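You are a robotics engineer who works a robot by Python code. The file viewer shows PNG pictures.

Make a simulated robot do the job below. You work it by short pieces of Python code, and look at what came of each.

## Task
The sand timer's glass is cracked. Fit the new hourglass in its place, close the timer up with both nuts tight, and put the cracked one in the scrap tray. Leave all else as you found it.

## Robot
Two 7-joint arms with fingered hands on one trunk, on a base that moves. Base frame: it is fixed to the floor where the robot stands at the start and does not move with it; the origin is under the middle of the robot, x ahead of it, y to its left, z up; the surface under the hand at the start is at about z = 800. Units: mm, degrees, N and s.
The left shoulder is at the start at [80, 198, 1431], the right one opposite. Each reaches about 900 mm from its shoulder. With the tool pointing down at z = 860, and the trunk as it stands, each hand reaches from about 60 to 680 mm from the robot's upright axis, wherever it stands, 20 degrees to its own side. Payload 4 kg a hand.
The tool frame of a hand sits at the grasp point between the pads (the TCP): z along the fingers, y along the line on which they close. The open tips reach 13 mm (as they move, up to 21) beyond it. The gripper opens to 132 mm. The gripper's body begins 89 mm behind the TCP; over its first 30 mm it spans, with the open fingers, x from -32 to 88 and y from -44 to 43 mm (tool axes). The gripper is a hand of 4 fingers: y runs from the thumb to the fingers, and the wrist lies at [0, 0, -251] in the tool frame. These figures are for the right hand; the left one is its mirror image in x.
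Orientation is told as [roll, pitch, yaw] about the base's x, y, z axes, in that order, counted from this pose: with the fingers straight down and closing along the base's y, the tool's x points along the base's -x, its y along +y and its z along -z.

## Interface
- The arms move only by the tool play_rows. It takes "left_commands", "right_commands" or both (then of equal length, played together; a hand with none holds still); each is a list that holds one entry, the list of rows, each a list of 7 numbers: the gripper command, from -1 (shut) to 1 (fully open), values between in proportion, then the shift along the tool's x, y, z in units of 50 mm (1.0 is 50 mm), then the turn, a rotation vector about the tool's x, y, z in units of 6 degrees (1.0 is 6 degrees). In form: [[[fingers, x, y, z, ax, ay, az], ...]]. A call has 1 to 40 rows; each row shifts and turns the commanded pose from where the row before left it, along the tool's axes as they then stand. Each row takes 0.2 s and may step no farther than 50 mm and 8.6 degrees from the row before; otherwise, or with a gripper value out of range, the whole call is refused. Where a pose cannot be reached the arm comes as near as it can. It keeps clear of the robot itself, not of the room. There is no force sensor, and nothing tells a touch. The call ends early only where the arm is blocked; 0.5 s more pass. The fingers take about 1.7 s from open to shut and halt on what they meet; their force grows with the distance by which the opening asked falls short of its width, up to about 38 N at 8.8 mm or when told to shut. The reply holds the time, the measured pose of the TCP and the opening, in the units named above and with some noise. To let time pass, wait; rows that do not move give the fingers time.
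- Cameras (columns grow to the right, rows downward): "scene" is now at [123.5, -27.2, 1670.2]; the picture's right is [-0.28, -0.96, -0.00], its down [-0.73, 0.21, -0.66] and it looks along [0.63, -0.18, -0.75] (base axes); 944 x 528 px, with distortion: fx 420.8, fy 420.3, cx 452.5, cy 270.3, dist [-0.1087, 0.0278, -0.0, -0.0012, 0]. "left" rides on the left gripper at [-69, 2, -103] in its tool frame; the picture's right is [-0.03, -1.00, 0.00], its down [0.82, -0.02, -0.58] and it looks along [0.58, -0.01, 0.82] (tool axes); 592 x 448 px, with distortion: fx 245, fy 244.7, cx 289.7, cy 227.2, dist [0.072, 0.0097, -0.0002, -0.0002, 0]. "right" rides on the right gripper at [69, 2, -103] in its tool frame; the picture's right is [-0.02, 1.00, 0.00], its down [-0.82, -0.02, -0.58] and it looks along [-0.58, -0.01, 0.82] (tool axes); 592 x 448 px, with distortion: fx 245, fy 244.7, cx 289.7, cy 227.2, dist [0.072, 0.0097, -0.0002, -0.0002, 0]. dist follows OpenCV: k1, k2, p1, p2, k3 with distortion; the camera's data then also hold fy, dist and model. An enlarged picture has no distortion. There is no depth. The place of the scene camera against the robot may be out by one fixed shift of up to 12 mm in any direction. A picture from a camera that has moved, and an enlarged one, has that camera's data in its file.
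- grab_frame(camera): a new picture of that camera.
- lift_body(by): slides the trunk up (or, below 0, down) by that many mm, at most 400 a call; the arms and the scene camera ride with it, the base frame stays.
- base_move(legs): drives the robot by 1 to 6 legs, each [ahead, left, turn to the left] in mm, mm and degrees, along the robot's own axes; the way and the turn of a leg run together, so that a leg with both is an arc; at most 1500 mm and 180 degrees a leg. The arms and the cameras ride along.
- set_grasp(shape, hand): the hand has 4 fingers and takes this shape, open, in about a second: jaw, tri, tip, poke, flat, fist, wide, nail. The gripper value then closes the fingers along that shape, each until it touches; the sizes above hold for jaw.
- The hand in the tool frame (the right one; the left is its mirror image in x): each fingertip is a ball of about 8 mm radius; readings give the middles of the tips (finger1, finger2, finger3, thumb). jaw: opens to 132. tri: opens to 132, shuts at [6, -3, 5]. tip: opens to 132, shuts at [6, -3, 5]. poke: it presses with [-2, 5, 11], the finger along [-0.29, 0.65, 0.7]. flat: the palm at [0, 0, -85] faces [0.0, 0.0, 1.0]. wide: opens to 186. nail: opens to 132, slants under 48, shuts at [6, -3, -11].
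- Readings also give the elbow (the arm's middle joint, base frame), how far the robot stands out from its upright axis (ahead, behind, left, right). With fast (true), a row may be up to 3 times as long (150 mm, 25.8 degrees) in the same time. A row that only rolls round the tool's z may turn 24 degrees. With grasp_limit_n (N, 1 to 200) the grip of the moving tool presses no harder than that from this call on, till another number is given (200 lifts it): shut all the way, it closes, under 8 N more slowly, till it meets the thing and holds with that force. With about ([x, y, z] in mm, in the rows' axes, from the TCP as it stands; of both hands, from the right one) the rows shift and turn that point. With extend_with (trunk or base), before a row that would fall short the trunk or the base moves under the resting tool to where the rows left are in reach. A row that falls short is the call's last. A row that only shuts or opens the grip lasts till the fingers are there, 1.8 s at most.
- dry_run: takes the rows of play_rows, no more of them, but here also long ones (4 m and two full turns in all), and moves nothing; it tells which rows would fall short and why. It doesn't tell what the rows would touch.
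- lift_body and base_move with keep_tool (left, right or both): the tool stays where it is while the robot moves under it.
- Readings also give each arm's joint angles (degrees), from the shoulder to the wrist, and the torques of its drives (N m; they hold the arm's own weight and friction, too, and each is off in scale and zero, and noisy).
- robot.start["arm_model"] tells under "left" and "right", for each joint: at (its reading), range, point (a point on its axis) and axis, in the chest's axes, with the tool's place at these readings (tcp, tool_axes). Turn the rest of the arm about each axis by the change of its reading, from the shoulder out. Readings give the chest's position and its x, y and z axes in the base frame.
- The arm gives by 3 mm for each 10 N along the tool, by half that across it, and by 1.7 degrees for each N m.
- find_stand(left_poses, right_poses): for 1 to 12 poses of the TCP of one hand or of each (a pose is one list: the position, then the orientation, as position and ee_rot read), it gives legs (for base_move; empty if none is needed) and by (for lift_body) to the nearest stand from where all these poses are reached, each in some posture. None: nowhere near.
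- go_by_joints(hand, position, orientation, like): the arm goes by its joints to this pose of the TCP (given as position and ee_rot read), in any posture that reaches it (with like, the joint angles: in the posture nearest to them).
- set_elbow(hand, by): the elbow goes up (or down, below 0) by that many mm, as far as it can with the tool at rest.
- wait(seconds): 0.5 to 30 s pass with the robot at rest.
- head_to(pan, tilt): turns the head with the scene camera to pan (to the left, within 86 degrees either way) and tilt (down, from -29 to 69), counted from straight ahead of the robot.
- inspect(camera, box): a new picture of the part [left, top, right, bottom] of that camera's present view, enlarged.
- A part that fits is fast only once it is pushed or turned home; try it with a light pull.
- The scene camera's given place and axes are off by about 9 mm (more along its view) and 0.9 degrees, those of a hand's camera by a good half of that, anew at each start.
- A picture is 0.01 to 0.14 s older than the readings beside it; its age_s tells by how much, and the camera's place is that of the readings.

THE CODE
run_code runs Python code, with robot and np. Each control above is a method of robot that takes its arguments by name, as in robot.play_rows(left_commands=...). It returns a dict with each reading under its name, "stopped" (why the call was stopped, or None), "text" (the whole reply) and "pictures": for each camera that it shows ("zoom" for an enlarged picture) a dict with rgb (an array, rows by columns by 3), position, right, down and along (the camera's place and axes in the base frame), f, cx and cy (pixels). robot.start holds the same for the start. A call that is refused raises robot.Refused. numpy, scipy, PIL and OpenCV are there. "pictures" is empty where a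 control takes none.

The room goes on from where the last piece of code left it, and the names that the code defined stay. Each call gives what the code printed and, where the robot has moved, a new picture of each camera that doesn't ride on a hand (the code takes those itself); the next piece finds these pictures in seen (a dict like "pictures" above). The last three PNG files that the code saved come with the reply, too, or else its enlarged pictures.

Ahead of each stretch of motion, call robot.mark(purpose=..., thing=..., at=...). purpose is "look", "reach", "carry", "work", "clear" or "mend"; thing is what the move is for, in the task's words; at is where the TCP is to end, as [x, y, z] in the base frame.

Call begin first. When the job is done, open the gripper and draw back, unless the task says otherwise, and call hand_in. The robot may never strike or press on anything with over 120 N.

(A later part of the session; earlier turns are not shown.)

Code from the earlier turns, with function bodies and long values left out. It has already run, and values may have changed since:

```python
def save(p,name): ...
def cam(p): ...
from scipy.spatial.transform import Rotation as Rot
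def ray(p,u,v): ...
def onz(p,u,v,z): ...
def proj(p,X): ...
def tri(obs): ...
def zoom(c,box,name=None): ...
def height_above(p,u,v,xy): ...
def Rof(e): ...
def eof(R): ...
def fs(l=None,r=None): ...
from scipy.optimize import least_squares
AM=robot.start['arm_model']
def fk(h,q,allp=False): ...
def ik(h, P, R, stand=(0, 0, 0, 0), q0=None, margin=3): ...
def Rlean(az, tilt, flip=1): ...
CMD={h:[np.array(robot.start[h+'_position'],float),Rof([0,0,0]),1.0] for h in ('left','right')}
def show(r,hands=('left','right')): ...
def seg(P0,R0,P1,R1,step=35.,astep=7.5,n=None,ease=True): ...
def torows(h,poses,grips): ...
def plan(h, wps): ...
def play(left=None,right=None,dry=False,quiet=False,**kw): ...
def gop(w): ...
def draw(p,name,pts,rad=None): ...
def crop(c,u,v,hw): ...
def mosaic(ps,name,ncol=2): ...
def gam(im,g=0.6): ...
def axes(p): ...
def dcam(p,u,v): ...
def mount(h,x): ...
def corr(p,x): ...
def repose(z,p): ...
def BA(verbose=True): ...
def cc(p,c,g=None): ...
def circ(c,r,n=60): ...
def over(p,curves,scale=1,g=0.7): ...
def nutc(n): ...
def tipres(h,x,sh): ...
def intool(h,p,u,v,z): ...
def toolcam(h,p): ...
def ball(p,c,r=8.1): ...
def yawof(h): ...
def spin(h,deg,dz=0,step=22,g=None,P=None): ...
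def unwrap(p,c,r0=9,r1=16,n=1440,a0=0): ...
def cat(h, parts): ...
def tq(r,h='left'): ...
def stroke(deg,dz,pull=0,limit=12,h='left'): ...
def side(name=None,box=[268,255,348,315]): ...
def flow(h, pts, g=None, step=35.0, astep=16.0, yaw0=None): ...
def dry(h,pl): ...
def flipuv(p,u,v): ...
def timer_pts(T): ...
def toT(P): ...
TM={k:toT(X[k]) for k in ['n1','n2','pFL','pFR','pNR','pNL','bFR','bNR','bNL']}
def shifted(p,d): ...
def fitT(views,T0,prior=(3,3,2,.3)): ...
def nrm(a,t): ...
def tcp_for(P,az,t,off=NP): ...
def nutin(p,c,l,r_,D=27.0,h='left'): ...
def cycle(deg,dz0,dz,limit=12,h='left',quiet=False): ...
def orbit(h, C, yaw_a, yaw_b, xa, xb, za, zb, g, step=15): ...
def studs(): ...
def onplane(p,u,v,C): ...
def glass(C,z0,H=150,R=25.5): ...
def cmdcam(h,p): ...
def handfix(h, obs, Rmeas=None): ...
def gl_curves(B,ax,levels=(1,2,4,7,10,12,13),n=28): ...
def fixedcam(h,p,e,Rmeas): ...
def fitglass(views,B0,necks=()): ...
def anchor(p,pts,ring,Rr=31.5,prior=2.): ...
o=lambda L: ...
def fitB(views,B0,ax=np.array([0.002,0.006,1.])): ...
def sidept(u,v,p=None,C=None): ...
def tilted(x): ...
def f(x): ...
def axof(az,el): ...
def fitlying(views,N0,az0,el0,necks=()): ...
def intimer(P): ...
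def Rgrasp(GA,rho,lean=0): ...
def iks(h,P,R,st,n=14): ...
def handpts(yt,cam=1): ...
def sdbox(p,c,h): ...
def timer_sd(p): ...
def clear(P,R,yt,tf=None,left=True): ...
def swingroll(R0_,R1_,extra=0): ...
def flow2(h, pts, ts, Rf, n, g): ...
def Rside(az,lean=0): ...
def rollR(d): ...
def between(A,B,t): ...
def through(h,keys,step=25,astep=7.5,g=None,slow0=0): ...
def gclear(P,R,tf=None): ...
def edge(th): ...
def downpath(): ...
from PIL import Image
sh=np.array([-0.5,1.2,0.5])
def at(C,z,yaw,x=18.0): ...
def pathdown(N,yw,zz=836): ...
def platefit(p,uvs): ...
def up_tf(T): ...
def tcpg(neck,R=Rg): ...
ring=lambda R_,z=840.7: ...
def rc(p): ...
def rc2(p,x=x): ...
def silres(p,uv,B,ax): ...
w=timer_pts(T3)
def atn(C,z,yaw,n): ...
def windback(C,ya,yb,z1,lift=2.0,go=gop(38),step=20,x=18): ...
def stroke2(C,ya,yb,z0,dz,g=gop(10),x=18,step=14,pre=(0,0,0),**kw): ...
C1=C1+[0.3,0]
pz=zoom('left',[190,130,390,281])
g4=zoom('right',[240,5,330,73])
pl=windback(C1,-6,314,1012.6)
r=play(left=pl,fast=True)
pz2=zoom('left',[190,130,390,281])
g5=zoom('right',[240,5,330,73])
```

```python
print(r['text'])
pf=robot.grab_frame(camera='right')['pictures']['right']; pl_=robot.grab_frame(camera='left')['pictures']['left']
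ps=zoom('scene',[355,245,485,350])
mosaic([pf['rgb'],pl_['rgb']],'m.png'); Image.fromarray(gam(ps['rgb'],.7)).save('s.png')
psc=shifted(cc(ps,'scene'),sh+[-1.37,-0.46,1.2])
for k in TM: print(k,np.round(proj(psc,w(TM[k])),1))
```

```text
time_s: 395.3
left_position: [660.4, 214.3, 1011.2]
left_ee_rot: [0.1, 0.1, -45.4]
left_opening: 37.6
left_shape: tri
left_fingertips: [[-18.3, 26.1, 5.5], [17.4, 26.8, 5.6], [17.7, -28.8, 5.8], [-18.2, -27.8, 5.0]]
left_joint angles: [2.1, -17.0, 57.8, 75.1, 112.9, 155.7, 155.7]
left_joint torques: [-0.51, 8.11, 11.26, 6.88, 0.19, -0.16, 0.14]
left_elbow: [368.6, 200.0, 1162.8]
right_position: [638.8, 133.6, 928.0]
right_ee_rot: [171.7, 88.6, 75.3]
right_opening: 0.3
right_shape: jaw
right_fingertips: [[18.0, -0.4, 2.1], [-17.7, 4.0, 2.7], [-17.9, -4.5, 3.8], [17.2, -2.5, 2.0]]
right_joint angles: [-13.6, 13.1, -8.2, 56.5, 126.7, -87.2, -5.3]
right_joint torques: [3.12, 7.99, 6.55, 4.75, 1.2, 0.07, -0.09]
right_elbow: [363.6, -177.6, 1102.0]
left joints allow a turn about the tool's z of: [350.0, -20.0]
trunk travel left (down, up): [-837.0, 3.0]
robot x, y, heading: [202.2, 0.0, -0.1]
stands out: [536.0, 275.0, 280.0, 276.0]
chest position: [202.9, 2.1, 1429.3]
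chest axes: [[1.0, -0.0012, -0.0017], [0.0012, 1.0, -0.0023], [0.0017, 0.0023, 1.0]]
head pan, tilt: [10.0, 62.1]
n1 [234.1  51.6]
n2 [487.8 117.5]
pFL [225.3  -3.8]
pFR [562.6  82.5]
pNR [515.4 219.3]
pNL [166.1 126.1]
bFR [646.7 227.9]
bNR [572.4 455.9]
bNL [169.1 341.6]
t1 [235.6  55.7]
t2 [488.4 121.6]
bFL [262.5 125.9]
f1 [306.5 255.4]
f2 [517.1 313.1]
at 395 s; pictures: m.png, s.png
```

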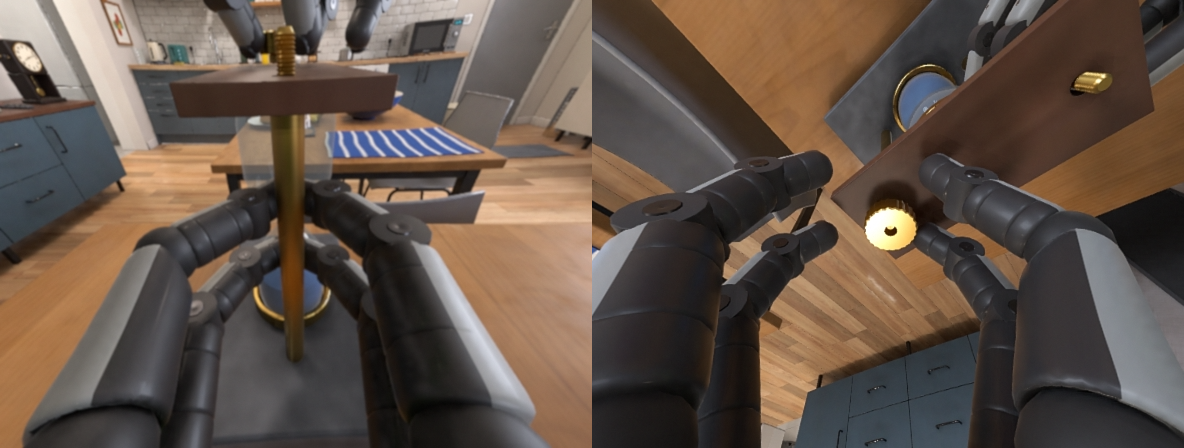

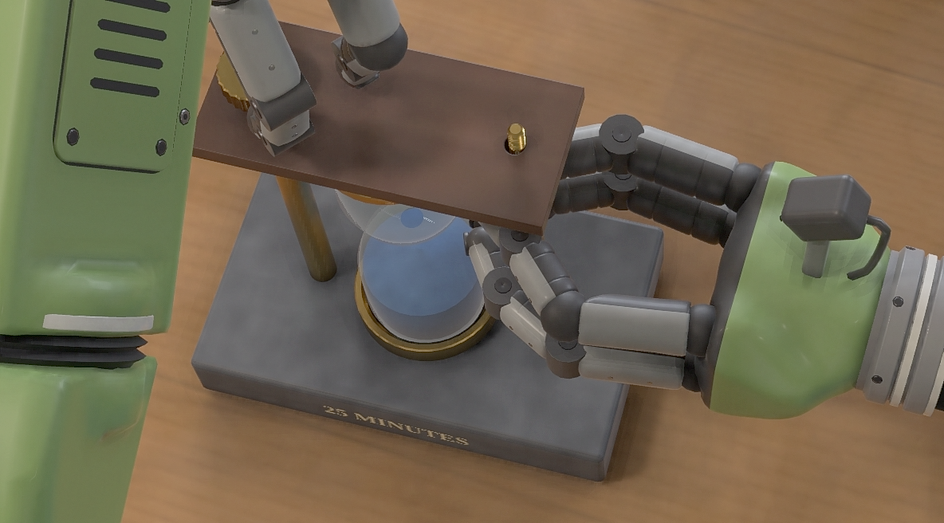

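```python
za=zoom('scene',[360,295,460,350]); zb=zoom('scene',[395,250,465,300]); Image.fromarray(gam(za['rgb'],.6)).save('a.png'); Image.fromarray(gam(zb['rgb'],.6)).save('b.png')
def pose6(x):
    R=Rot.from_euler('z',x[2],degrees=True).as_matrix()@Rot.from_euler('y',x[3],degrees=True).as_matrix()@Rot.from_euler('x',x[4],degrees=True).as_matrix()
    return lambda p: R@(np.array(p,float)-[0,0,799.8])+[x[0],x[1],799.8+x[5]]
def fit6(views,x0):
    def f(x):
        w_=pose6(x[:6]); out=[(x[5]-90*abs(np.sin(np.radians(x[4])))-54*abs(np.sin(np.radians(x[3]))))/0.2]
        for i,(p,o,sg) in enumerate(views):
            d=x[6+3*i:9+3*i]; out+=list(d/sg)
            for k,uv in o.items(): out+=list((proj(shifted(p,d),w_(TM[k]))-uv)/1.5)
        return out
    s=least_squares(f,np.r_[x0,np.zeros(3*len(views))]); print('pose',s.x[:6],'shifts',s.x[6:],'rms',np.sqrt(np.mean(s.fun**2))); return s.x[:6]
X6=fit6([(psc,{'pFR':(584,88),'pNR':(543,224),'t2':(516.5,131),'bFR':(663,231),'bNR':(604,462),'bNL':(191,361),'f1':(322,270)},1.0)],[641,171,-5,0.01,0.01,0])
print(nutin(pz2,(322,299.5),(244,290),(401,305)))
```

```text
pose [639.94 169.31  -4.19   0.08  -0.04   0.13] shifts [ 0.   -0.    0.11] rms 0.9735363961930605
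[13.76 -8.3   5.18]
at 395 s; pictures: a.png, b.png
```

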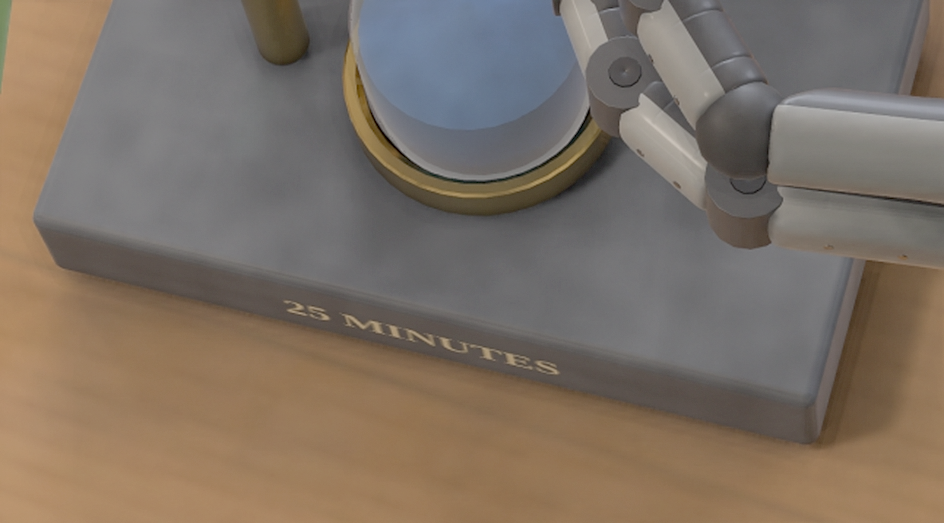

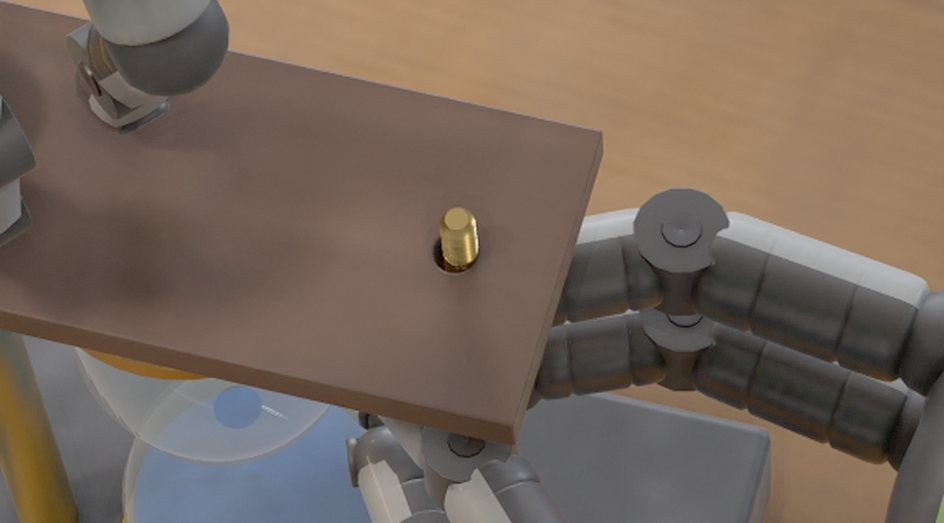

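```python
T4=np.array([X6[0],X6[1],X6[2],0.07]); w=timer_pts(T4)
C1=np.array([645.4,217.4])
Pl0,Rl0,_=CMD['left']; Pr0,Rr0,_=CMD['right']
Pl=at(C1,1012.2,314); Pr=np.array([639.0,122.0,928.4])
robot.mark(purpose='mend',thing='left nut (centre on it again, post held loosely)',at=[float(a) for a in Pl])
r=play(left=([(Pl0,Rl0),((Pl0+Pl)/2,Rl0),(Pl,Rl0),(Pl,Rl0)],[gop(38)]*4),right=([(Pr0,Rr0),((Pr0+Pr)/2,Rr0),(Pr,Rr0),(Pr,Rr0)],[gop(20)]*4))
pz=zoom('left',[190,130,390,281]); g4=zoom('right',[240,5,330,73]); pf=robot.grab_frame(camera='right')['pictures']['right']; g5=zoom('right',[220,160,360,266])
mosaic([gam(pz['rgb'],.6),gam(g4['rgb'],.7),pf['rgb'],gam(g5['rgb'],.6)],'m.png')
```

```text
t 397.8 stopped None
left [656.2, 204.1, 1011.1] [0.2, 0.1, -45.7] open 37.5 | cmd [ 657.9   204.45 1012.2 ] [  0.   0. -46.]
   q [1.0, -17.9, 57.5, 76.3, 112.8, 155.9, 156.4] tq [0.41, 7.95, 11.2, 6.47, 0.1, -0.05, 0.14]
   tips [[-18.3, 26.1, 5.5], [17.4, 26.8, 5.6], [17.4, -26.7, 5.4], [-18.2, -27.8, 5.0]]
right [637.2, 121.9, 930.6] [177.5, 88.2, 81.1] open 20.1 | cmd [639.  122.  928.4] [180.   88.3  83.5]
   q [-12.0, 12.0, -8.0, 57.7, 126.8, -89.0, -4.0] tq [-0.2, 8.99, 7.3, 5.66, 0.91, -0.14, -0.05]
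   tips [[17.6, 18.6, 5.3], [-18.1, 18.4, 5.4], [-18.4, -18.0, 5.5], [18.6, -18.4, 5.4]]
at 398 s; pictures: scene, m.png
```

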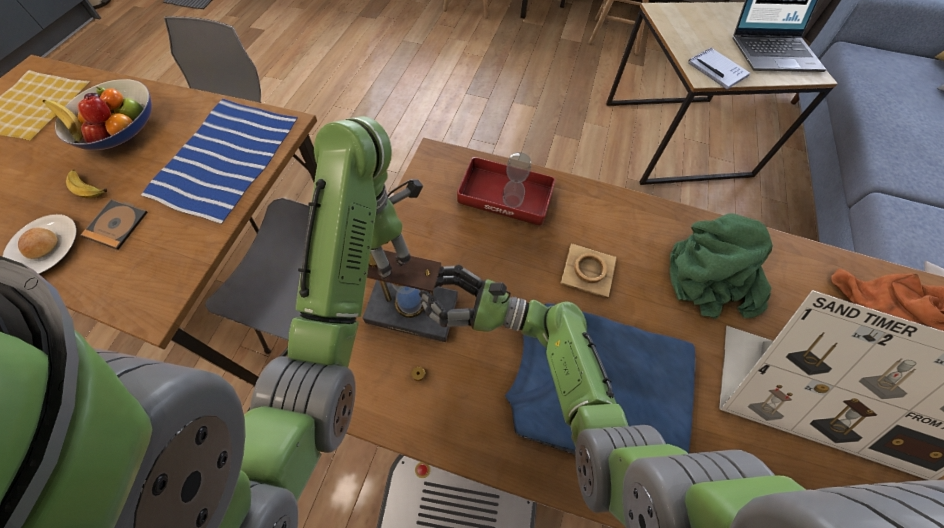

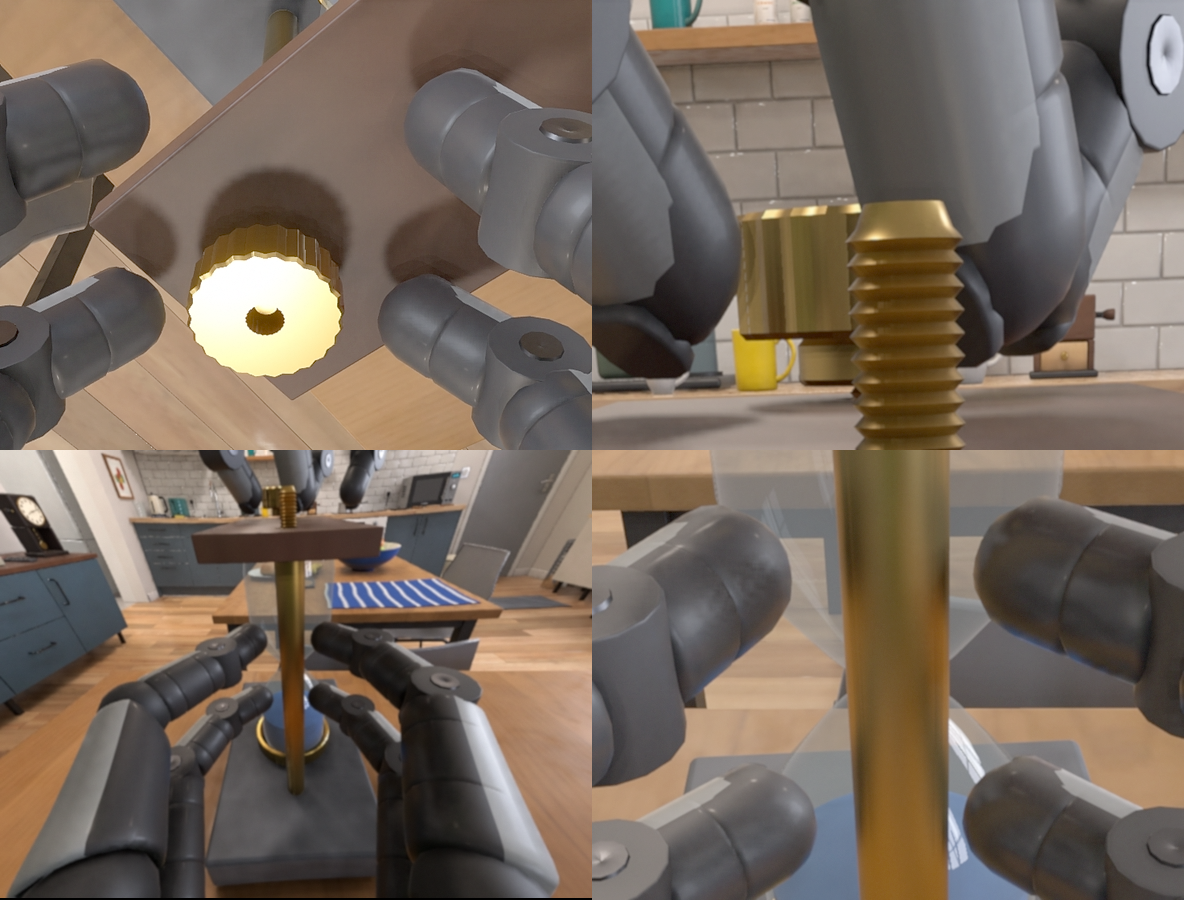

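```python
print(nutin(pz,(265,320),(188,311),(343,324)))
C1=np.array([645.9,217.9])
robot.mark(purpose='work',thing='left nut',at=[float(a) for a in at(C1,1011.0,-6)])
r=stroke2(C1,314,-6,1012.0,-1.0)
pz=zoom('left',[190,130,390,281]); g4=zoom('right',[240,15,330,83]); g5=zoom('right',[220,160,360,266])
mosaic([gam(pz['rgb'],.6),gam(g4['rgb'],.7),gam(g5['rgb'],.6)],'m.png')
```

```text
[18.4   1.41  5.14]
t 408.1 stopped None
left [662.6, 216.5, 1009.6] [0.2, 0.2, -5.8] open 19.4 | cmd [ 663.8   216.02 1011.  ] [ 0.  0. -6.]
   q [2.9, -30.1, 86.5, 48.3, 131.3, 132.2, -147.0] tq [1.12, 7.84, 14.52, 7.42, -0.75, -0.17, 0.12]
   tips [[-17.5, 4.3, -1.2], [18.2, 18.1, 5.2], [18.4, -19.0, 5.1], [-18.2, -9.1, 1.1]]
at 409 s; pictures: scene, m.png
```

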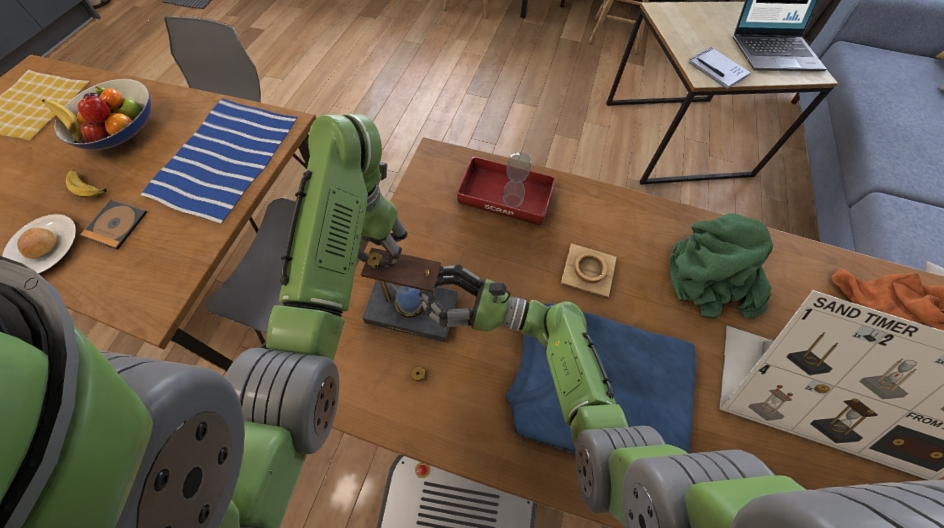

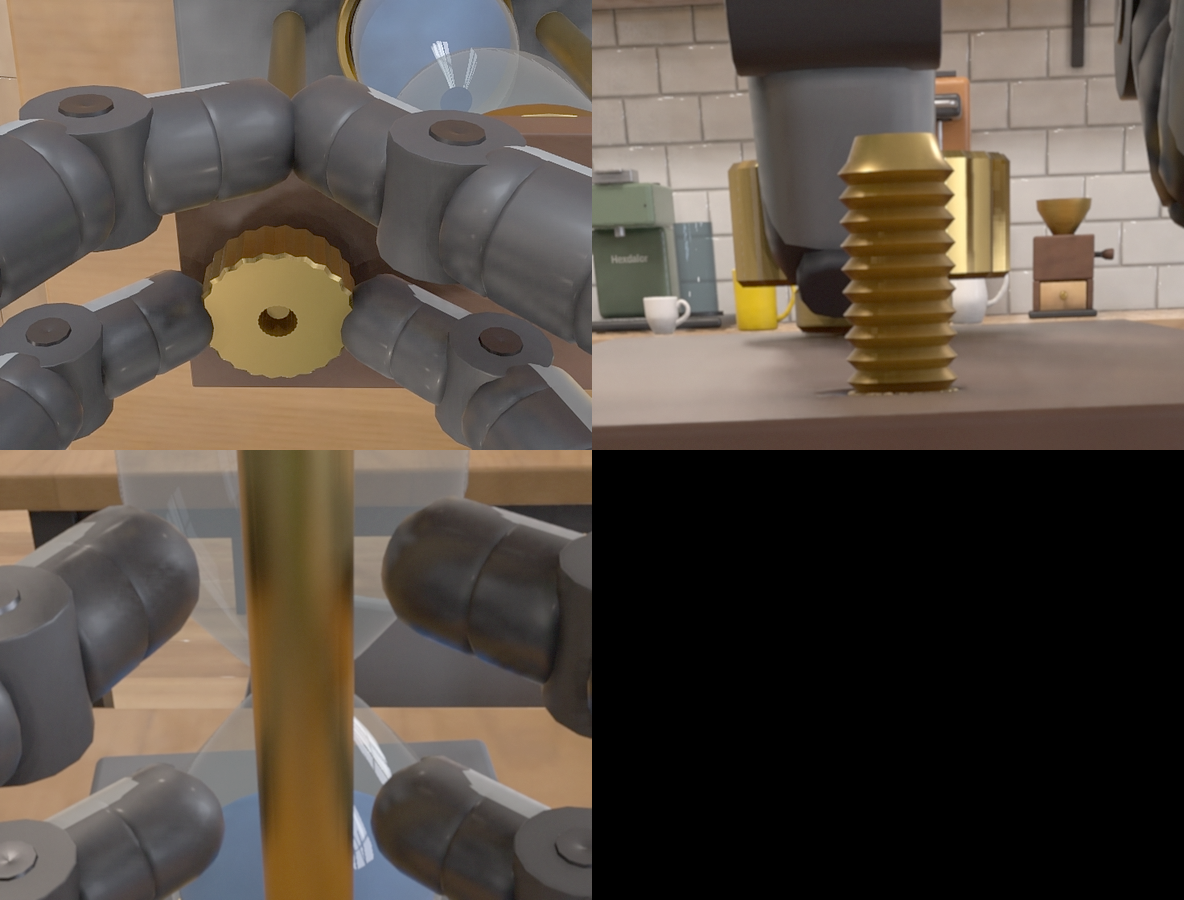

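```python
print(nutin(pz,(278,321),(201,313),(355,325)))
pl=windback(C1,-6,314,1011.3,lift=2.5)
r=play(left=pl,fast=True)
pz=zoom('left',[190,130,390,281]); g4=zoom('right',[250,30,310,75])
mosaic([gam(pz['rgb'],.6),gam(g4['rgb'],.7)],'m.png')
```

```text
[18.93 -0.85  5.6 ]
t 415.2 stopped None
left [656.3, 207.3, 1011.1] [-0.1, 0.4, -45.5] open 37.1 | cmd [ 658.4   204.95 1011.3 ] [  0.   0. -46.]
   q [1.3, -17.9, 58.1, 75.5, 112.4, 156.4, 155.8] tq [0.29, 7.22, 11.61, 6.59, 0.05, 0.0, 0.12]
   tips [[-18.1, 27.2, 5.2], [17.7, 27.2, 6.1], [18.2, -27.0, 5.6], [-18.0, -27.3, 5.0]]
at 415 s; pictures: scene, m.png
```

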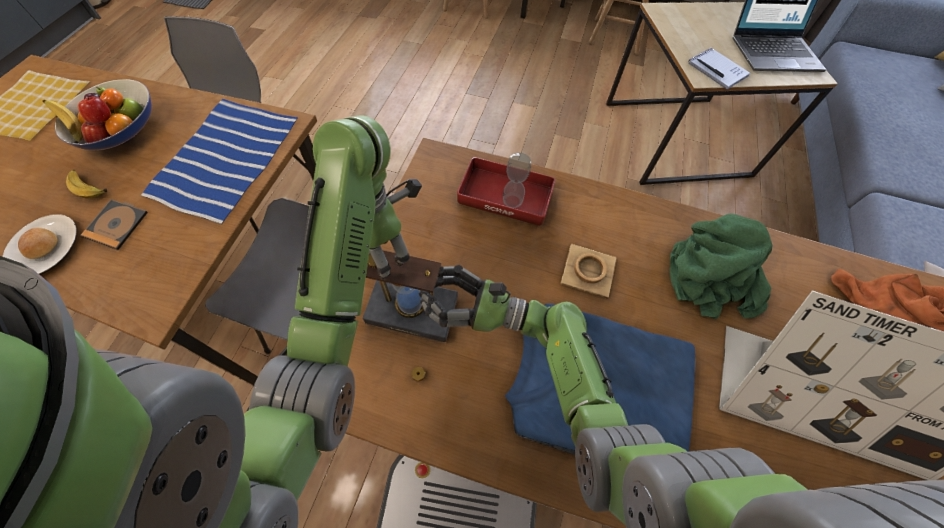

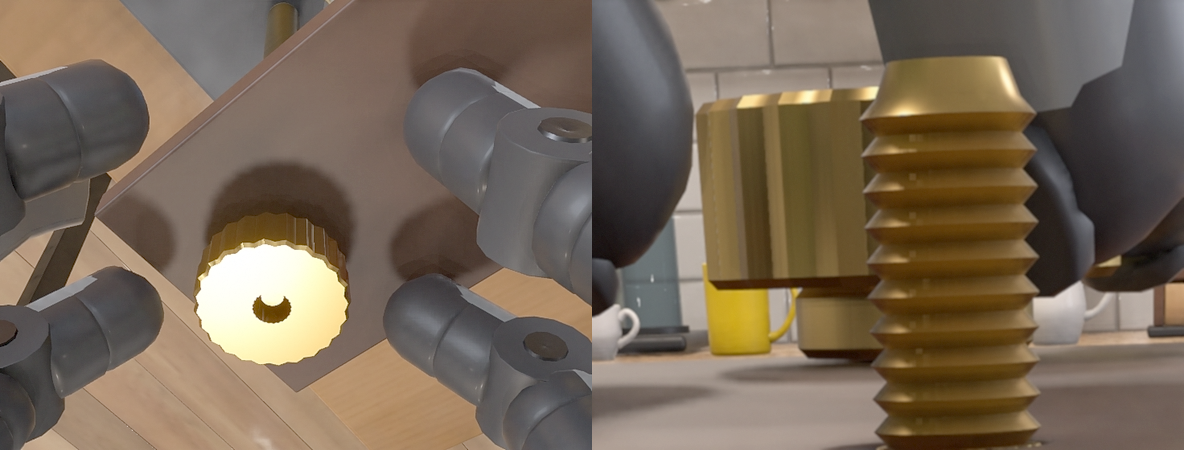

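```python
print(nutin(pz,(272,308),(195,300),(350,312)))
r=stroke2(C1,314,160,1009.8,-0.4,pre=(-0.8,0,0),grasp_limit_n=24)
pz=zoom('left',[215,175,355,281]); g4=zoom('right',[250,30,310,75]); g5=zoom('right',[220,160,360,266])
mosaic([gam(pz['rgb'],.7),gam(g4['rgb'],.7),gam(g5['rgb'],.6)],'m.png')
print(r['right_joint torques'])
```

```text
[16.64  0.24  6.31]
t 423.1 stopped None
left [627.7, 223.1, 1009.1] [-0.2, -0.4, 160.1] open 18.3 | cmd [ 628.99  224.06 1009.4 ] [  0.   0. 160.]
   q [4.3, -39.2, 87.3, 57.9, 129.6, 134.6, 15.7] tq [1.04, 4.41, 12.53, 7.0, -1.08, -0.08, 0.08]
   tips [[-17.4, 2.7, -1.0], [18.5, 18.2, 5.2], [17.7, -18.5, 4.3], [-18.5, -7.3, 0.6]]
[-0.24, 9.06, 7.14, 5.81, 0.93, -0.09, 0.0]
at 424 s; pictures: scene, m.png
```

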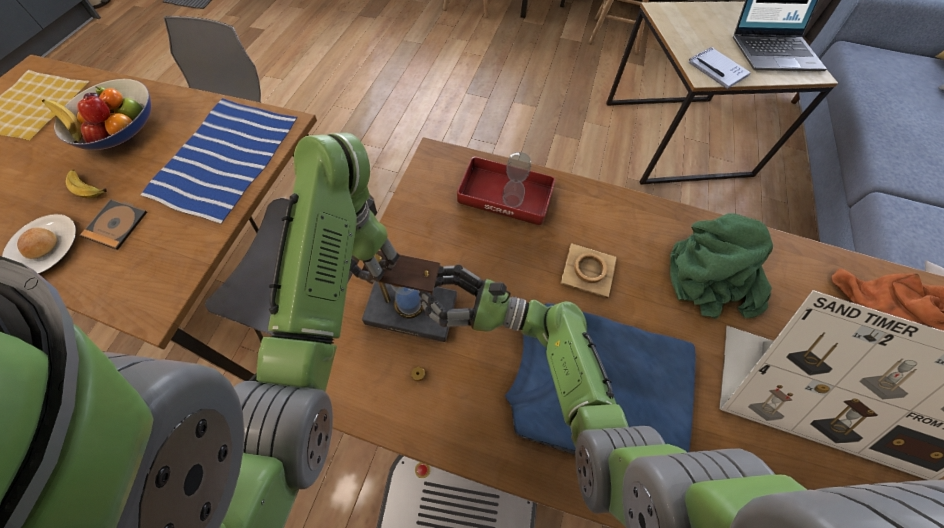

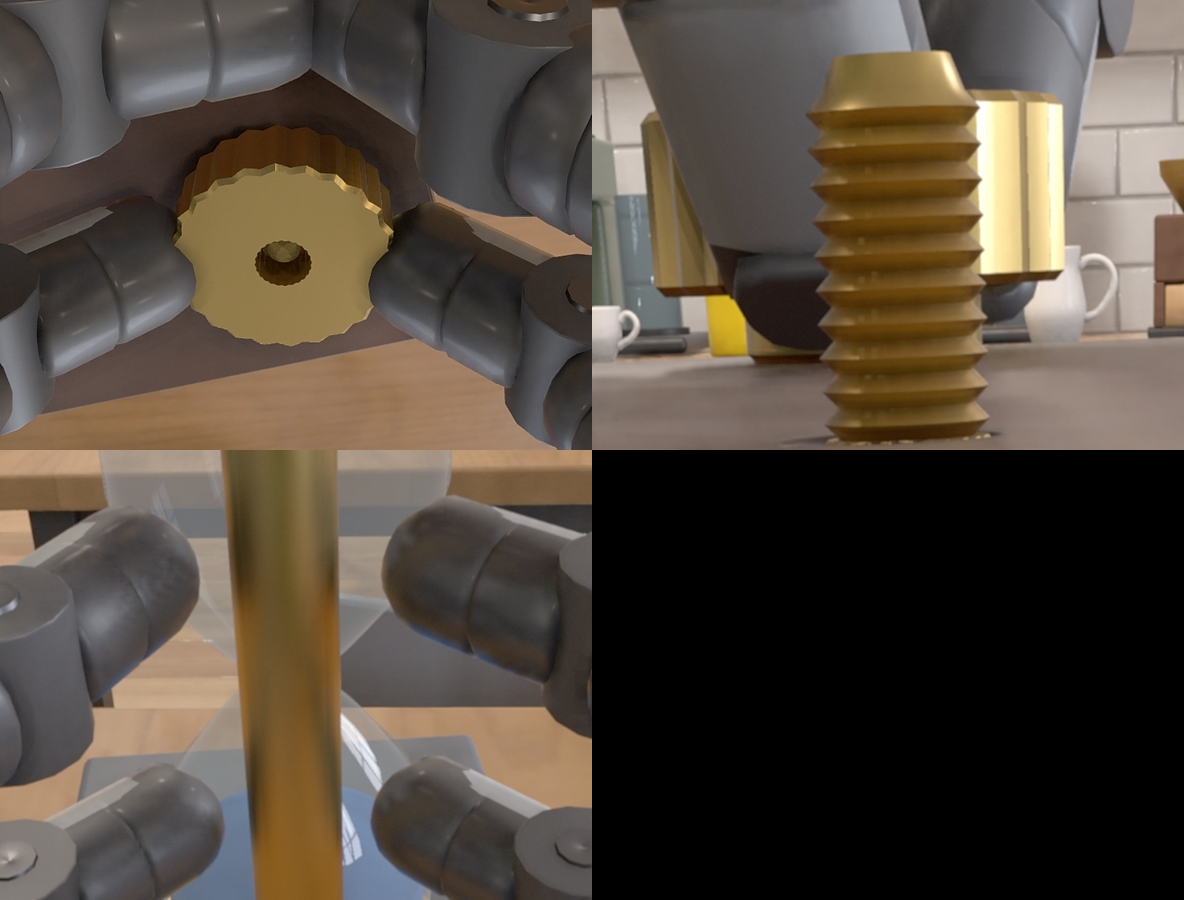

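```python
print(nutin(pz,(283.5,263),(173,252),(393,268)))
YW=160; ZZ=1009.4
def more(C,deg,g=gop(10),dz=None,x=18,step=10,**kw):
    global YW,ZZ,r,pz,g4,g5
    dz=-deg/360 if dz is None else dz
    pl=orbit('left',C,YW,YW-deg,x,x,ZZ,ZZ+dz,g,step=step); r=play(left=pl,fast=True,quiet=True,**kw); YW-=deg; ZZ+=dz
    print('yaw',YW,'pos',r['left_position'],r['left_ee_rot'],'tq',r['left_joint torques'],'tips',r['left_fingertips'][1:3],'| R tq',r['right_joint torques'],r['right_position'],r['right_opening'])
    pz=zoom('left',[215,175,355,281]); g4=zoom('right',[250,30,310,75]); g5=zoom('right',[220,160,360,266])
    return [gam(pz['rgb'],.7),gam(g4['rgb'],.7),gam(g5['rgb'],.6)]
ims=more(C1,45)
mosaic(ims,'m.png',ncol=3)
```

```text
[18.09  0.11  5.41]
yaw 115 pos [634.7, 232.2, 1009.6] [0.4, -0.2, 115.4] tq [1.09, 7.53, 14.69, 8.33, -1.6, -0.54, -0.02] tips [[18.5, 18.2, 5.2], [18.4, -16.9, 4.5]] | R tq [-0.04, 7.83, 6.65, 5.95, 0.84, -0.13, 0.05] [637.9, 120.4, 929.8] 20.1
at 428 s; pictures: scene, m.png
```

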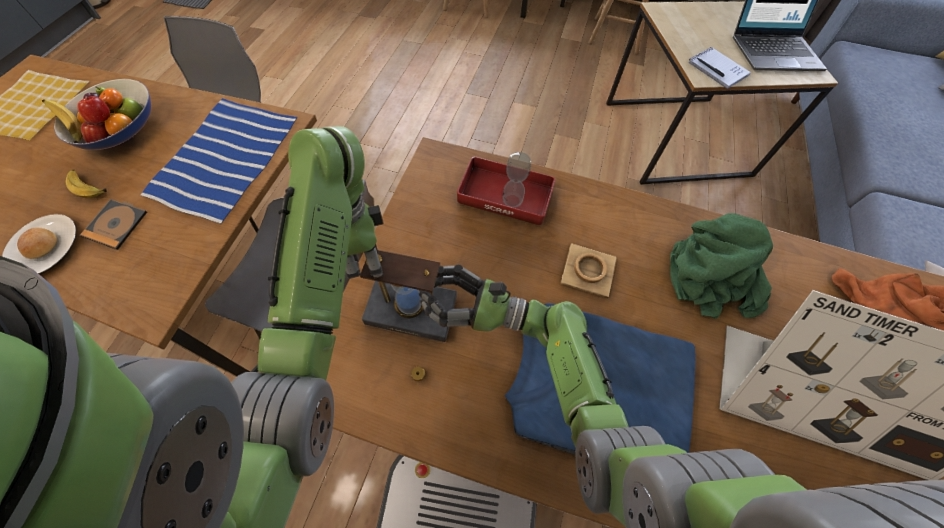

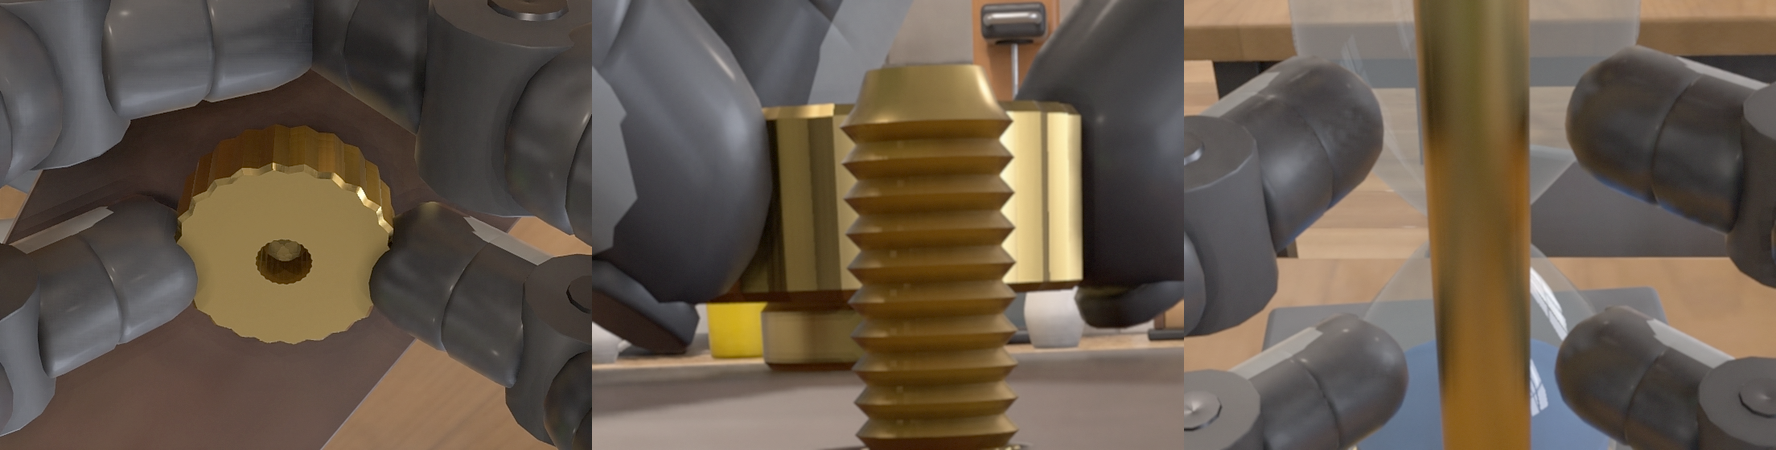

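```python
ims=more(C1+[0,-0.3],40,dz=-0.8)
mosaic(ims,'m.png',ncol=3)
```

```text
yaw 75 pos [647.4, 234.3, 1008.1] [0.4, 0.3, 75.5] tq [0.34, 7.53, 13.64, 7.79, -0.92, -0.92, -0.12] tips [[18.5, 18.2, 5.2], [18.4, -18.3, 4.5]] | R tq [-0.29, 9.17, 7.01, 5.72, 0.99, -0.18, -0.11] [637.5, 121.6, 930.3] 20.1
at 432 s; pictures: scene, m.png
```

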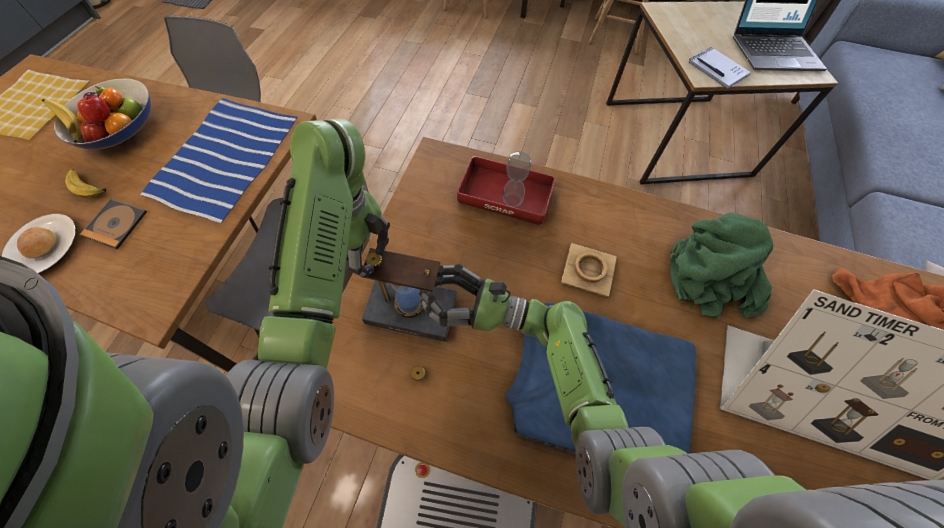

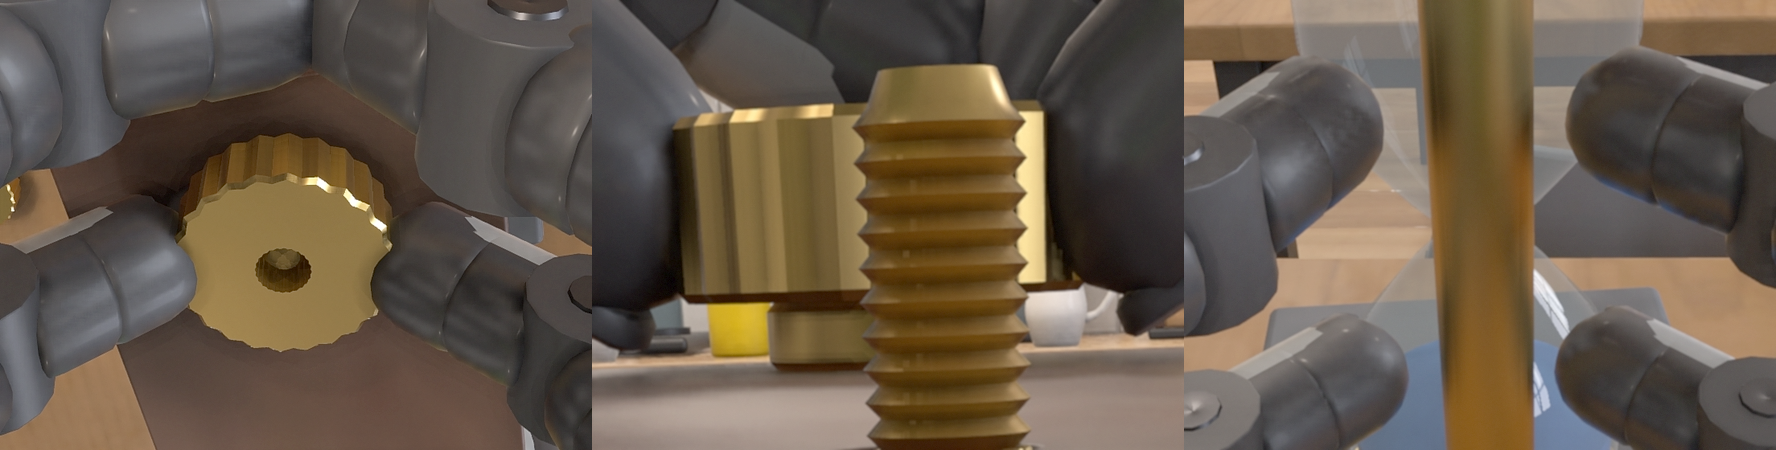

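```python
def kn(): return zoom('right',[258,36,298,66])
k0=kn()
r=play(left=[dict(g=-1,n=1)],grasp_limit_n=200)
k1=kn(); 
ims=more(C1+[0,-0.3],11,g=-1,dz=-0.2,step=5.5); k2=kn()
ims2=more(C1+[0,-0.3],11,g=-1,dz=0,step=5.5); k3=kn()
mosaic([gam(k['rgb'],.7) for k in (k0,k1,k2,k3)],'k.png'); mosaic(ims+ims2,'m.png',ncol=3)
```

```text
t 439.2 stopped None
left [647.3, 234.3, 1007.8] [0.3, 0.1, 75.5] open 17.9 | cmd [ 650.56  234.99 1008.48] [ 0.  0. 75.]
   q [5.9, -33.1, 86.5, 52.1, 130.2, 134.2, -70.1] tq [0.5, 8.19, 13.95, 7.44, -0.74, -0.74, -0.16]
   tips [[-17.1, 2.8, -2.2], [18.4, 17.3, 4.0], [18.4, -18.3, 4.5], [-18.4, -5.8, 0.0]]
yaw 64 pos [649.9, 233.5, 1008.7] [0.0, 0.3, 64.5] tq [0.06, 8.65, 13.45, 7.9, -0.81, -1.23, -0.1] tips [[18.4, 17.3, 4.0], [18.4, -18.3, 4.5]] | R tq [-0.34, 8.63, 7.57, 5.88, 0.86, -0.05, 0.03] [637.6, 121.5, 930.6] 20.1
yaw 53 pos [652.7, 230.7, 1008.8] [0.4, 0.3, 53.6] tq [1.62, 9.62, 14.52, 7.91, -1.27, -1.74, -0.1] tips [[18.4, 17.3, 4.0], [18.2, -17.0, 4.4]] | R tq [-0.16, 9.37, 7.24, 5.33, 0.95, -0.11, -0.05] [637.3, 121.2, 930.6] 20.1
at 443 s; pictures: scene, k.png, m.png
```

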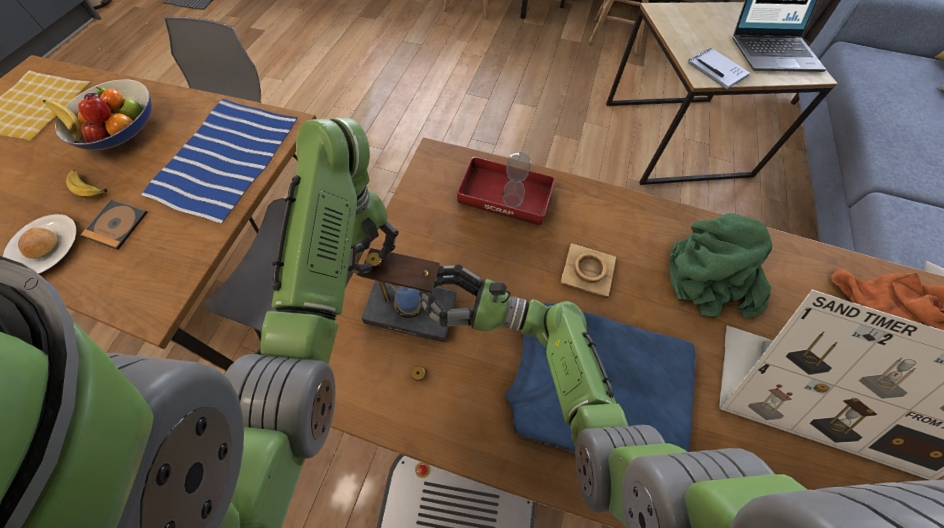

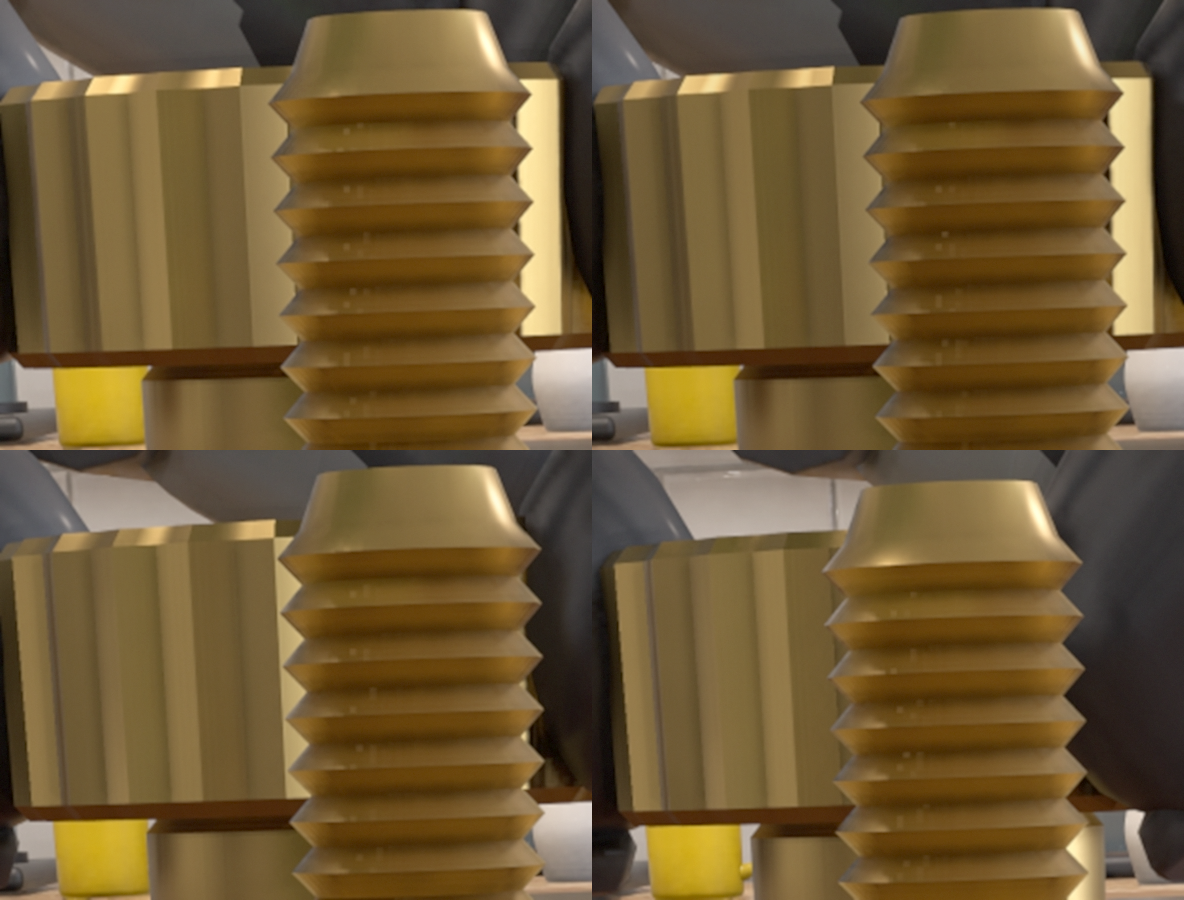

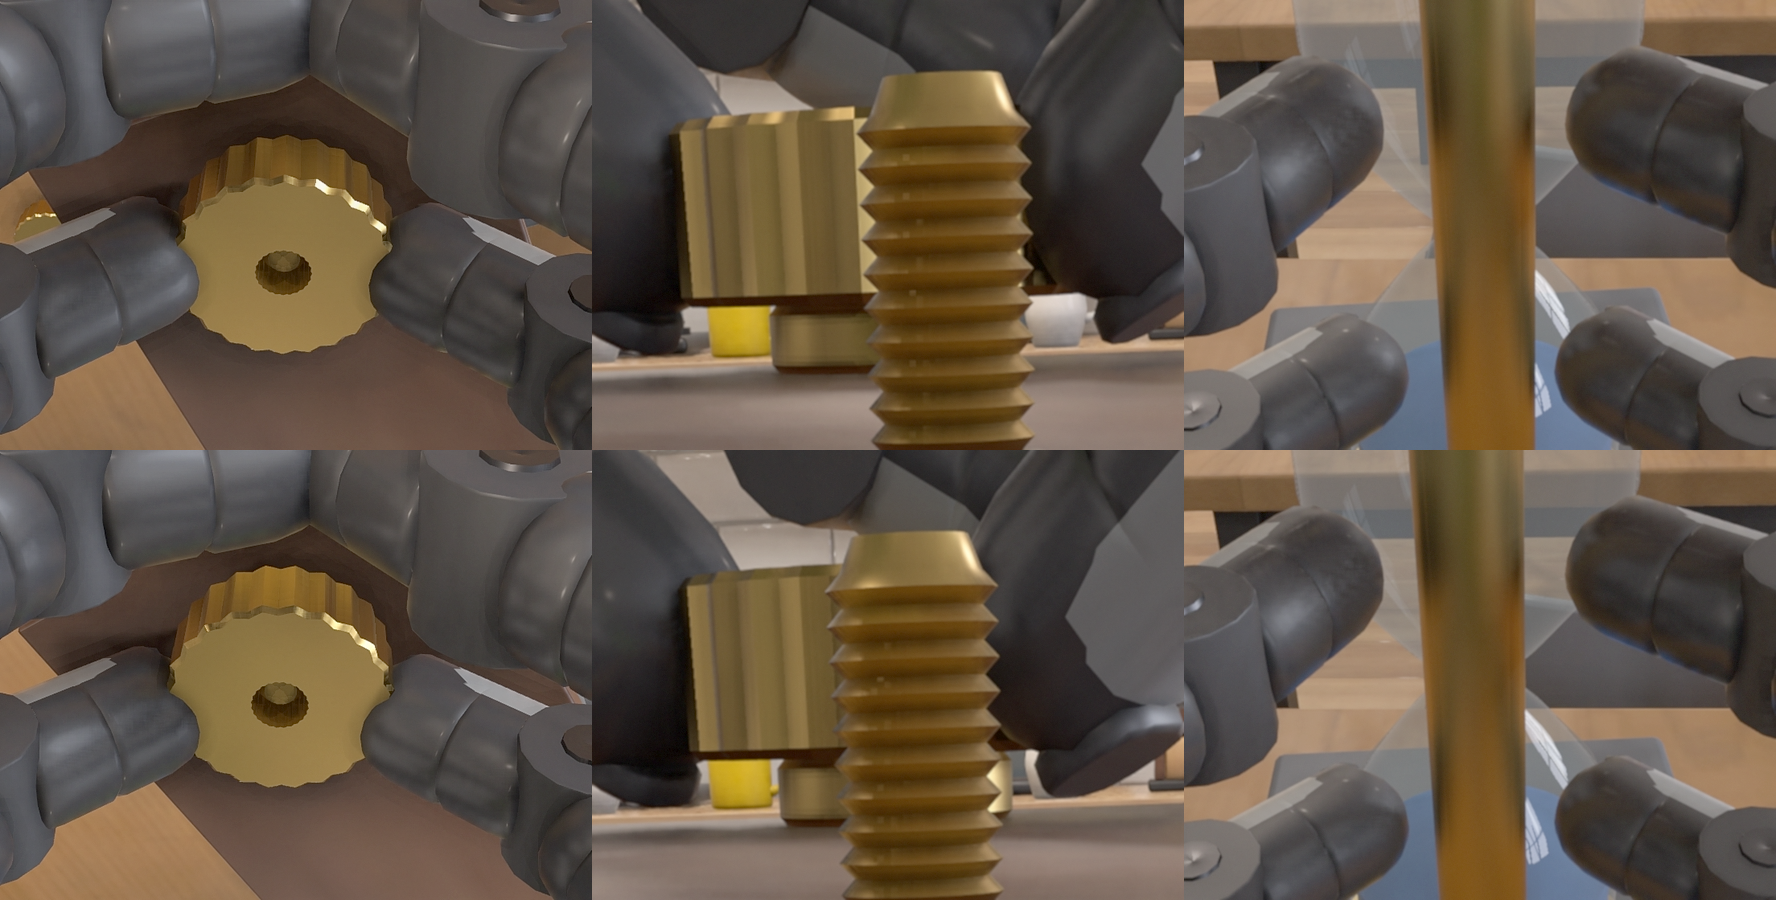

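```python
def wrench(q,tq,free,xn=18.,zn=5.):
    P,R,pts=fk('left',q,allp=True); m=AM['left']; Rr=np.eye(3); J=[]
    c=P+R@np.array([xn,0,zn])
    for i in range(7):
        a=np.array(m['axis'][i],float); a/=np.linalg.norm(a); aw=Rr@a
        J.append(np.r_[np.cross(aw,(c-pts[i])/1000),aw]); Rr=Rr@Rot.from_rotvec(a*np.radians(q[i]-m['at'][i])).as_matrix()
    J=np.array(J); d=np.array(tq)-free; sg=np.array([.4,.8,.6,.4,.12,.12,.04])
    A=np.vstack([J/sg[:,None],np.r_[0,0,0,R[:,1]]/0.03,np.r_[0,0,0,R[:,0]]/0.15]); b=np.r_[d/sg,0,0]
    x=np.linalg.lstsq(A,b,rcond=None)[0]; return x[:3].round(1),round(x[5],3)
print(r['left_joint angles'])
free=np.array([0,7.0,12.5,6.7,0.05,-0.05,0.14])
print(wrench(r['left_joint angles'],r['left_joint torques'],free,16.5))
print(wrench([5.9,-33.1,86.5,52.1,130.2,134.2,-70.1],[0.34,7.53,13.64,7.79,-0.92,-0.92,-0.12],free,18.5))
print(wrench([4.3,-39.2,87.3,57.9,129.6,134.6,15.7],[1.04,4.41,12.53,7.0,-1.08,-0.08,0.08],np.array([0,5.5,12.2,6.7,0.05,-0.05,0.14])))
print(wrench([2.9,-30.1,86.5,48.3,131.3,132.2,-147.0],[1.12,7.84,14.52,7.42,-0.75,-0.17,0.12],free))
print(nutin(pz,(280,254),(170,243),(390,258)))
a=zoom('scene',[405,362,433,384]); save(a,'n2.png')
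```

```text
[5.2, -31.7, 86.7, 49.5, 131.2, 132.7, -90.4]
(array([4.1, 5.9, 1.3]), np.float64(-0.238))
(array([0.4, 3.9, 2.2]), np.float64(-0.254))
(array([-6.1,  3.9,  4.3]), np.float64(-0.091))
(array([-2.7,  3. ,  5.3]), np.float64(0.029))
[17.27  0.57  6.14]
at 445 s; pictures: n2.png
```

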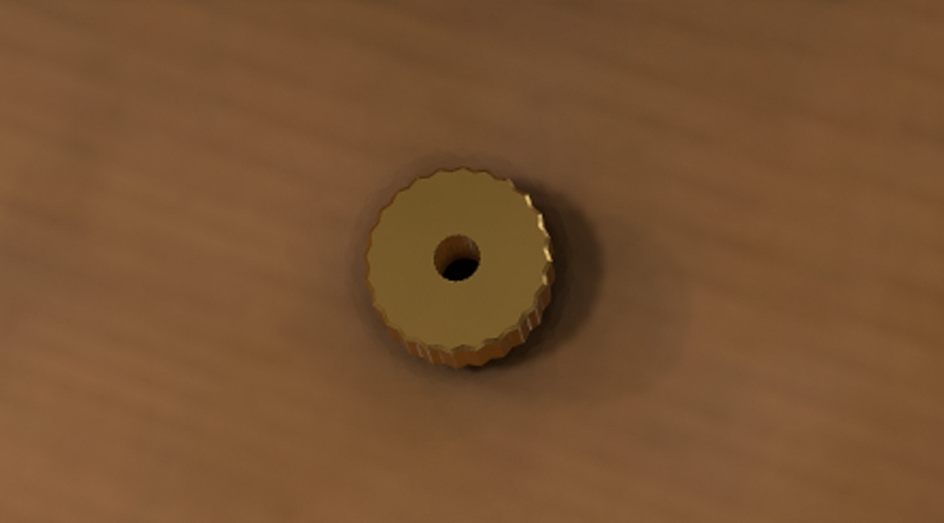

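```python
pl=windback(C1+[-0.5,-0.5],YW,125,1008.0,lift=1.5,step=18); YW=125; ZZ=1008.0
r=play(left=pl,fast=True)
pz=zoom('left',[190,130,390,281]); g4=zoom('right',[250,30,310,75]); g5=zoom('right',[220,160,360,266]); k0=zoom('right',[262,54,294,78])
mosaic([gam(pz['rgb'],.7),gam(g4['rgb'],.7),gam(g5['rgb'],.6),gam(k0['rgb'],.7)],'m.png')
```

```text
t 449.4 stopped None
left [631.0, 233.2, 1008.1] [0.1, -0.2, 125.4] open 37.1 | cmd [ 635.08  232.14 1008.  ] [  0.   0. 125.]
   q [5.8, -32.1, 76.0, 66.2, 124.1, 142.4, -26.1] tq [0.25, 6.15, 11.94, 6.45, -0.17, 0.07, 0.14]
   tips [[-18.5, 25.8, 5.4], [17.9, 28.0, 4.9], [18.0, -26.9, 5.0], [-18.0, -27.7, 5.2]]
at 449 s; pictures: scene, m.png
```

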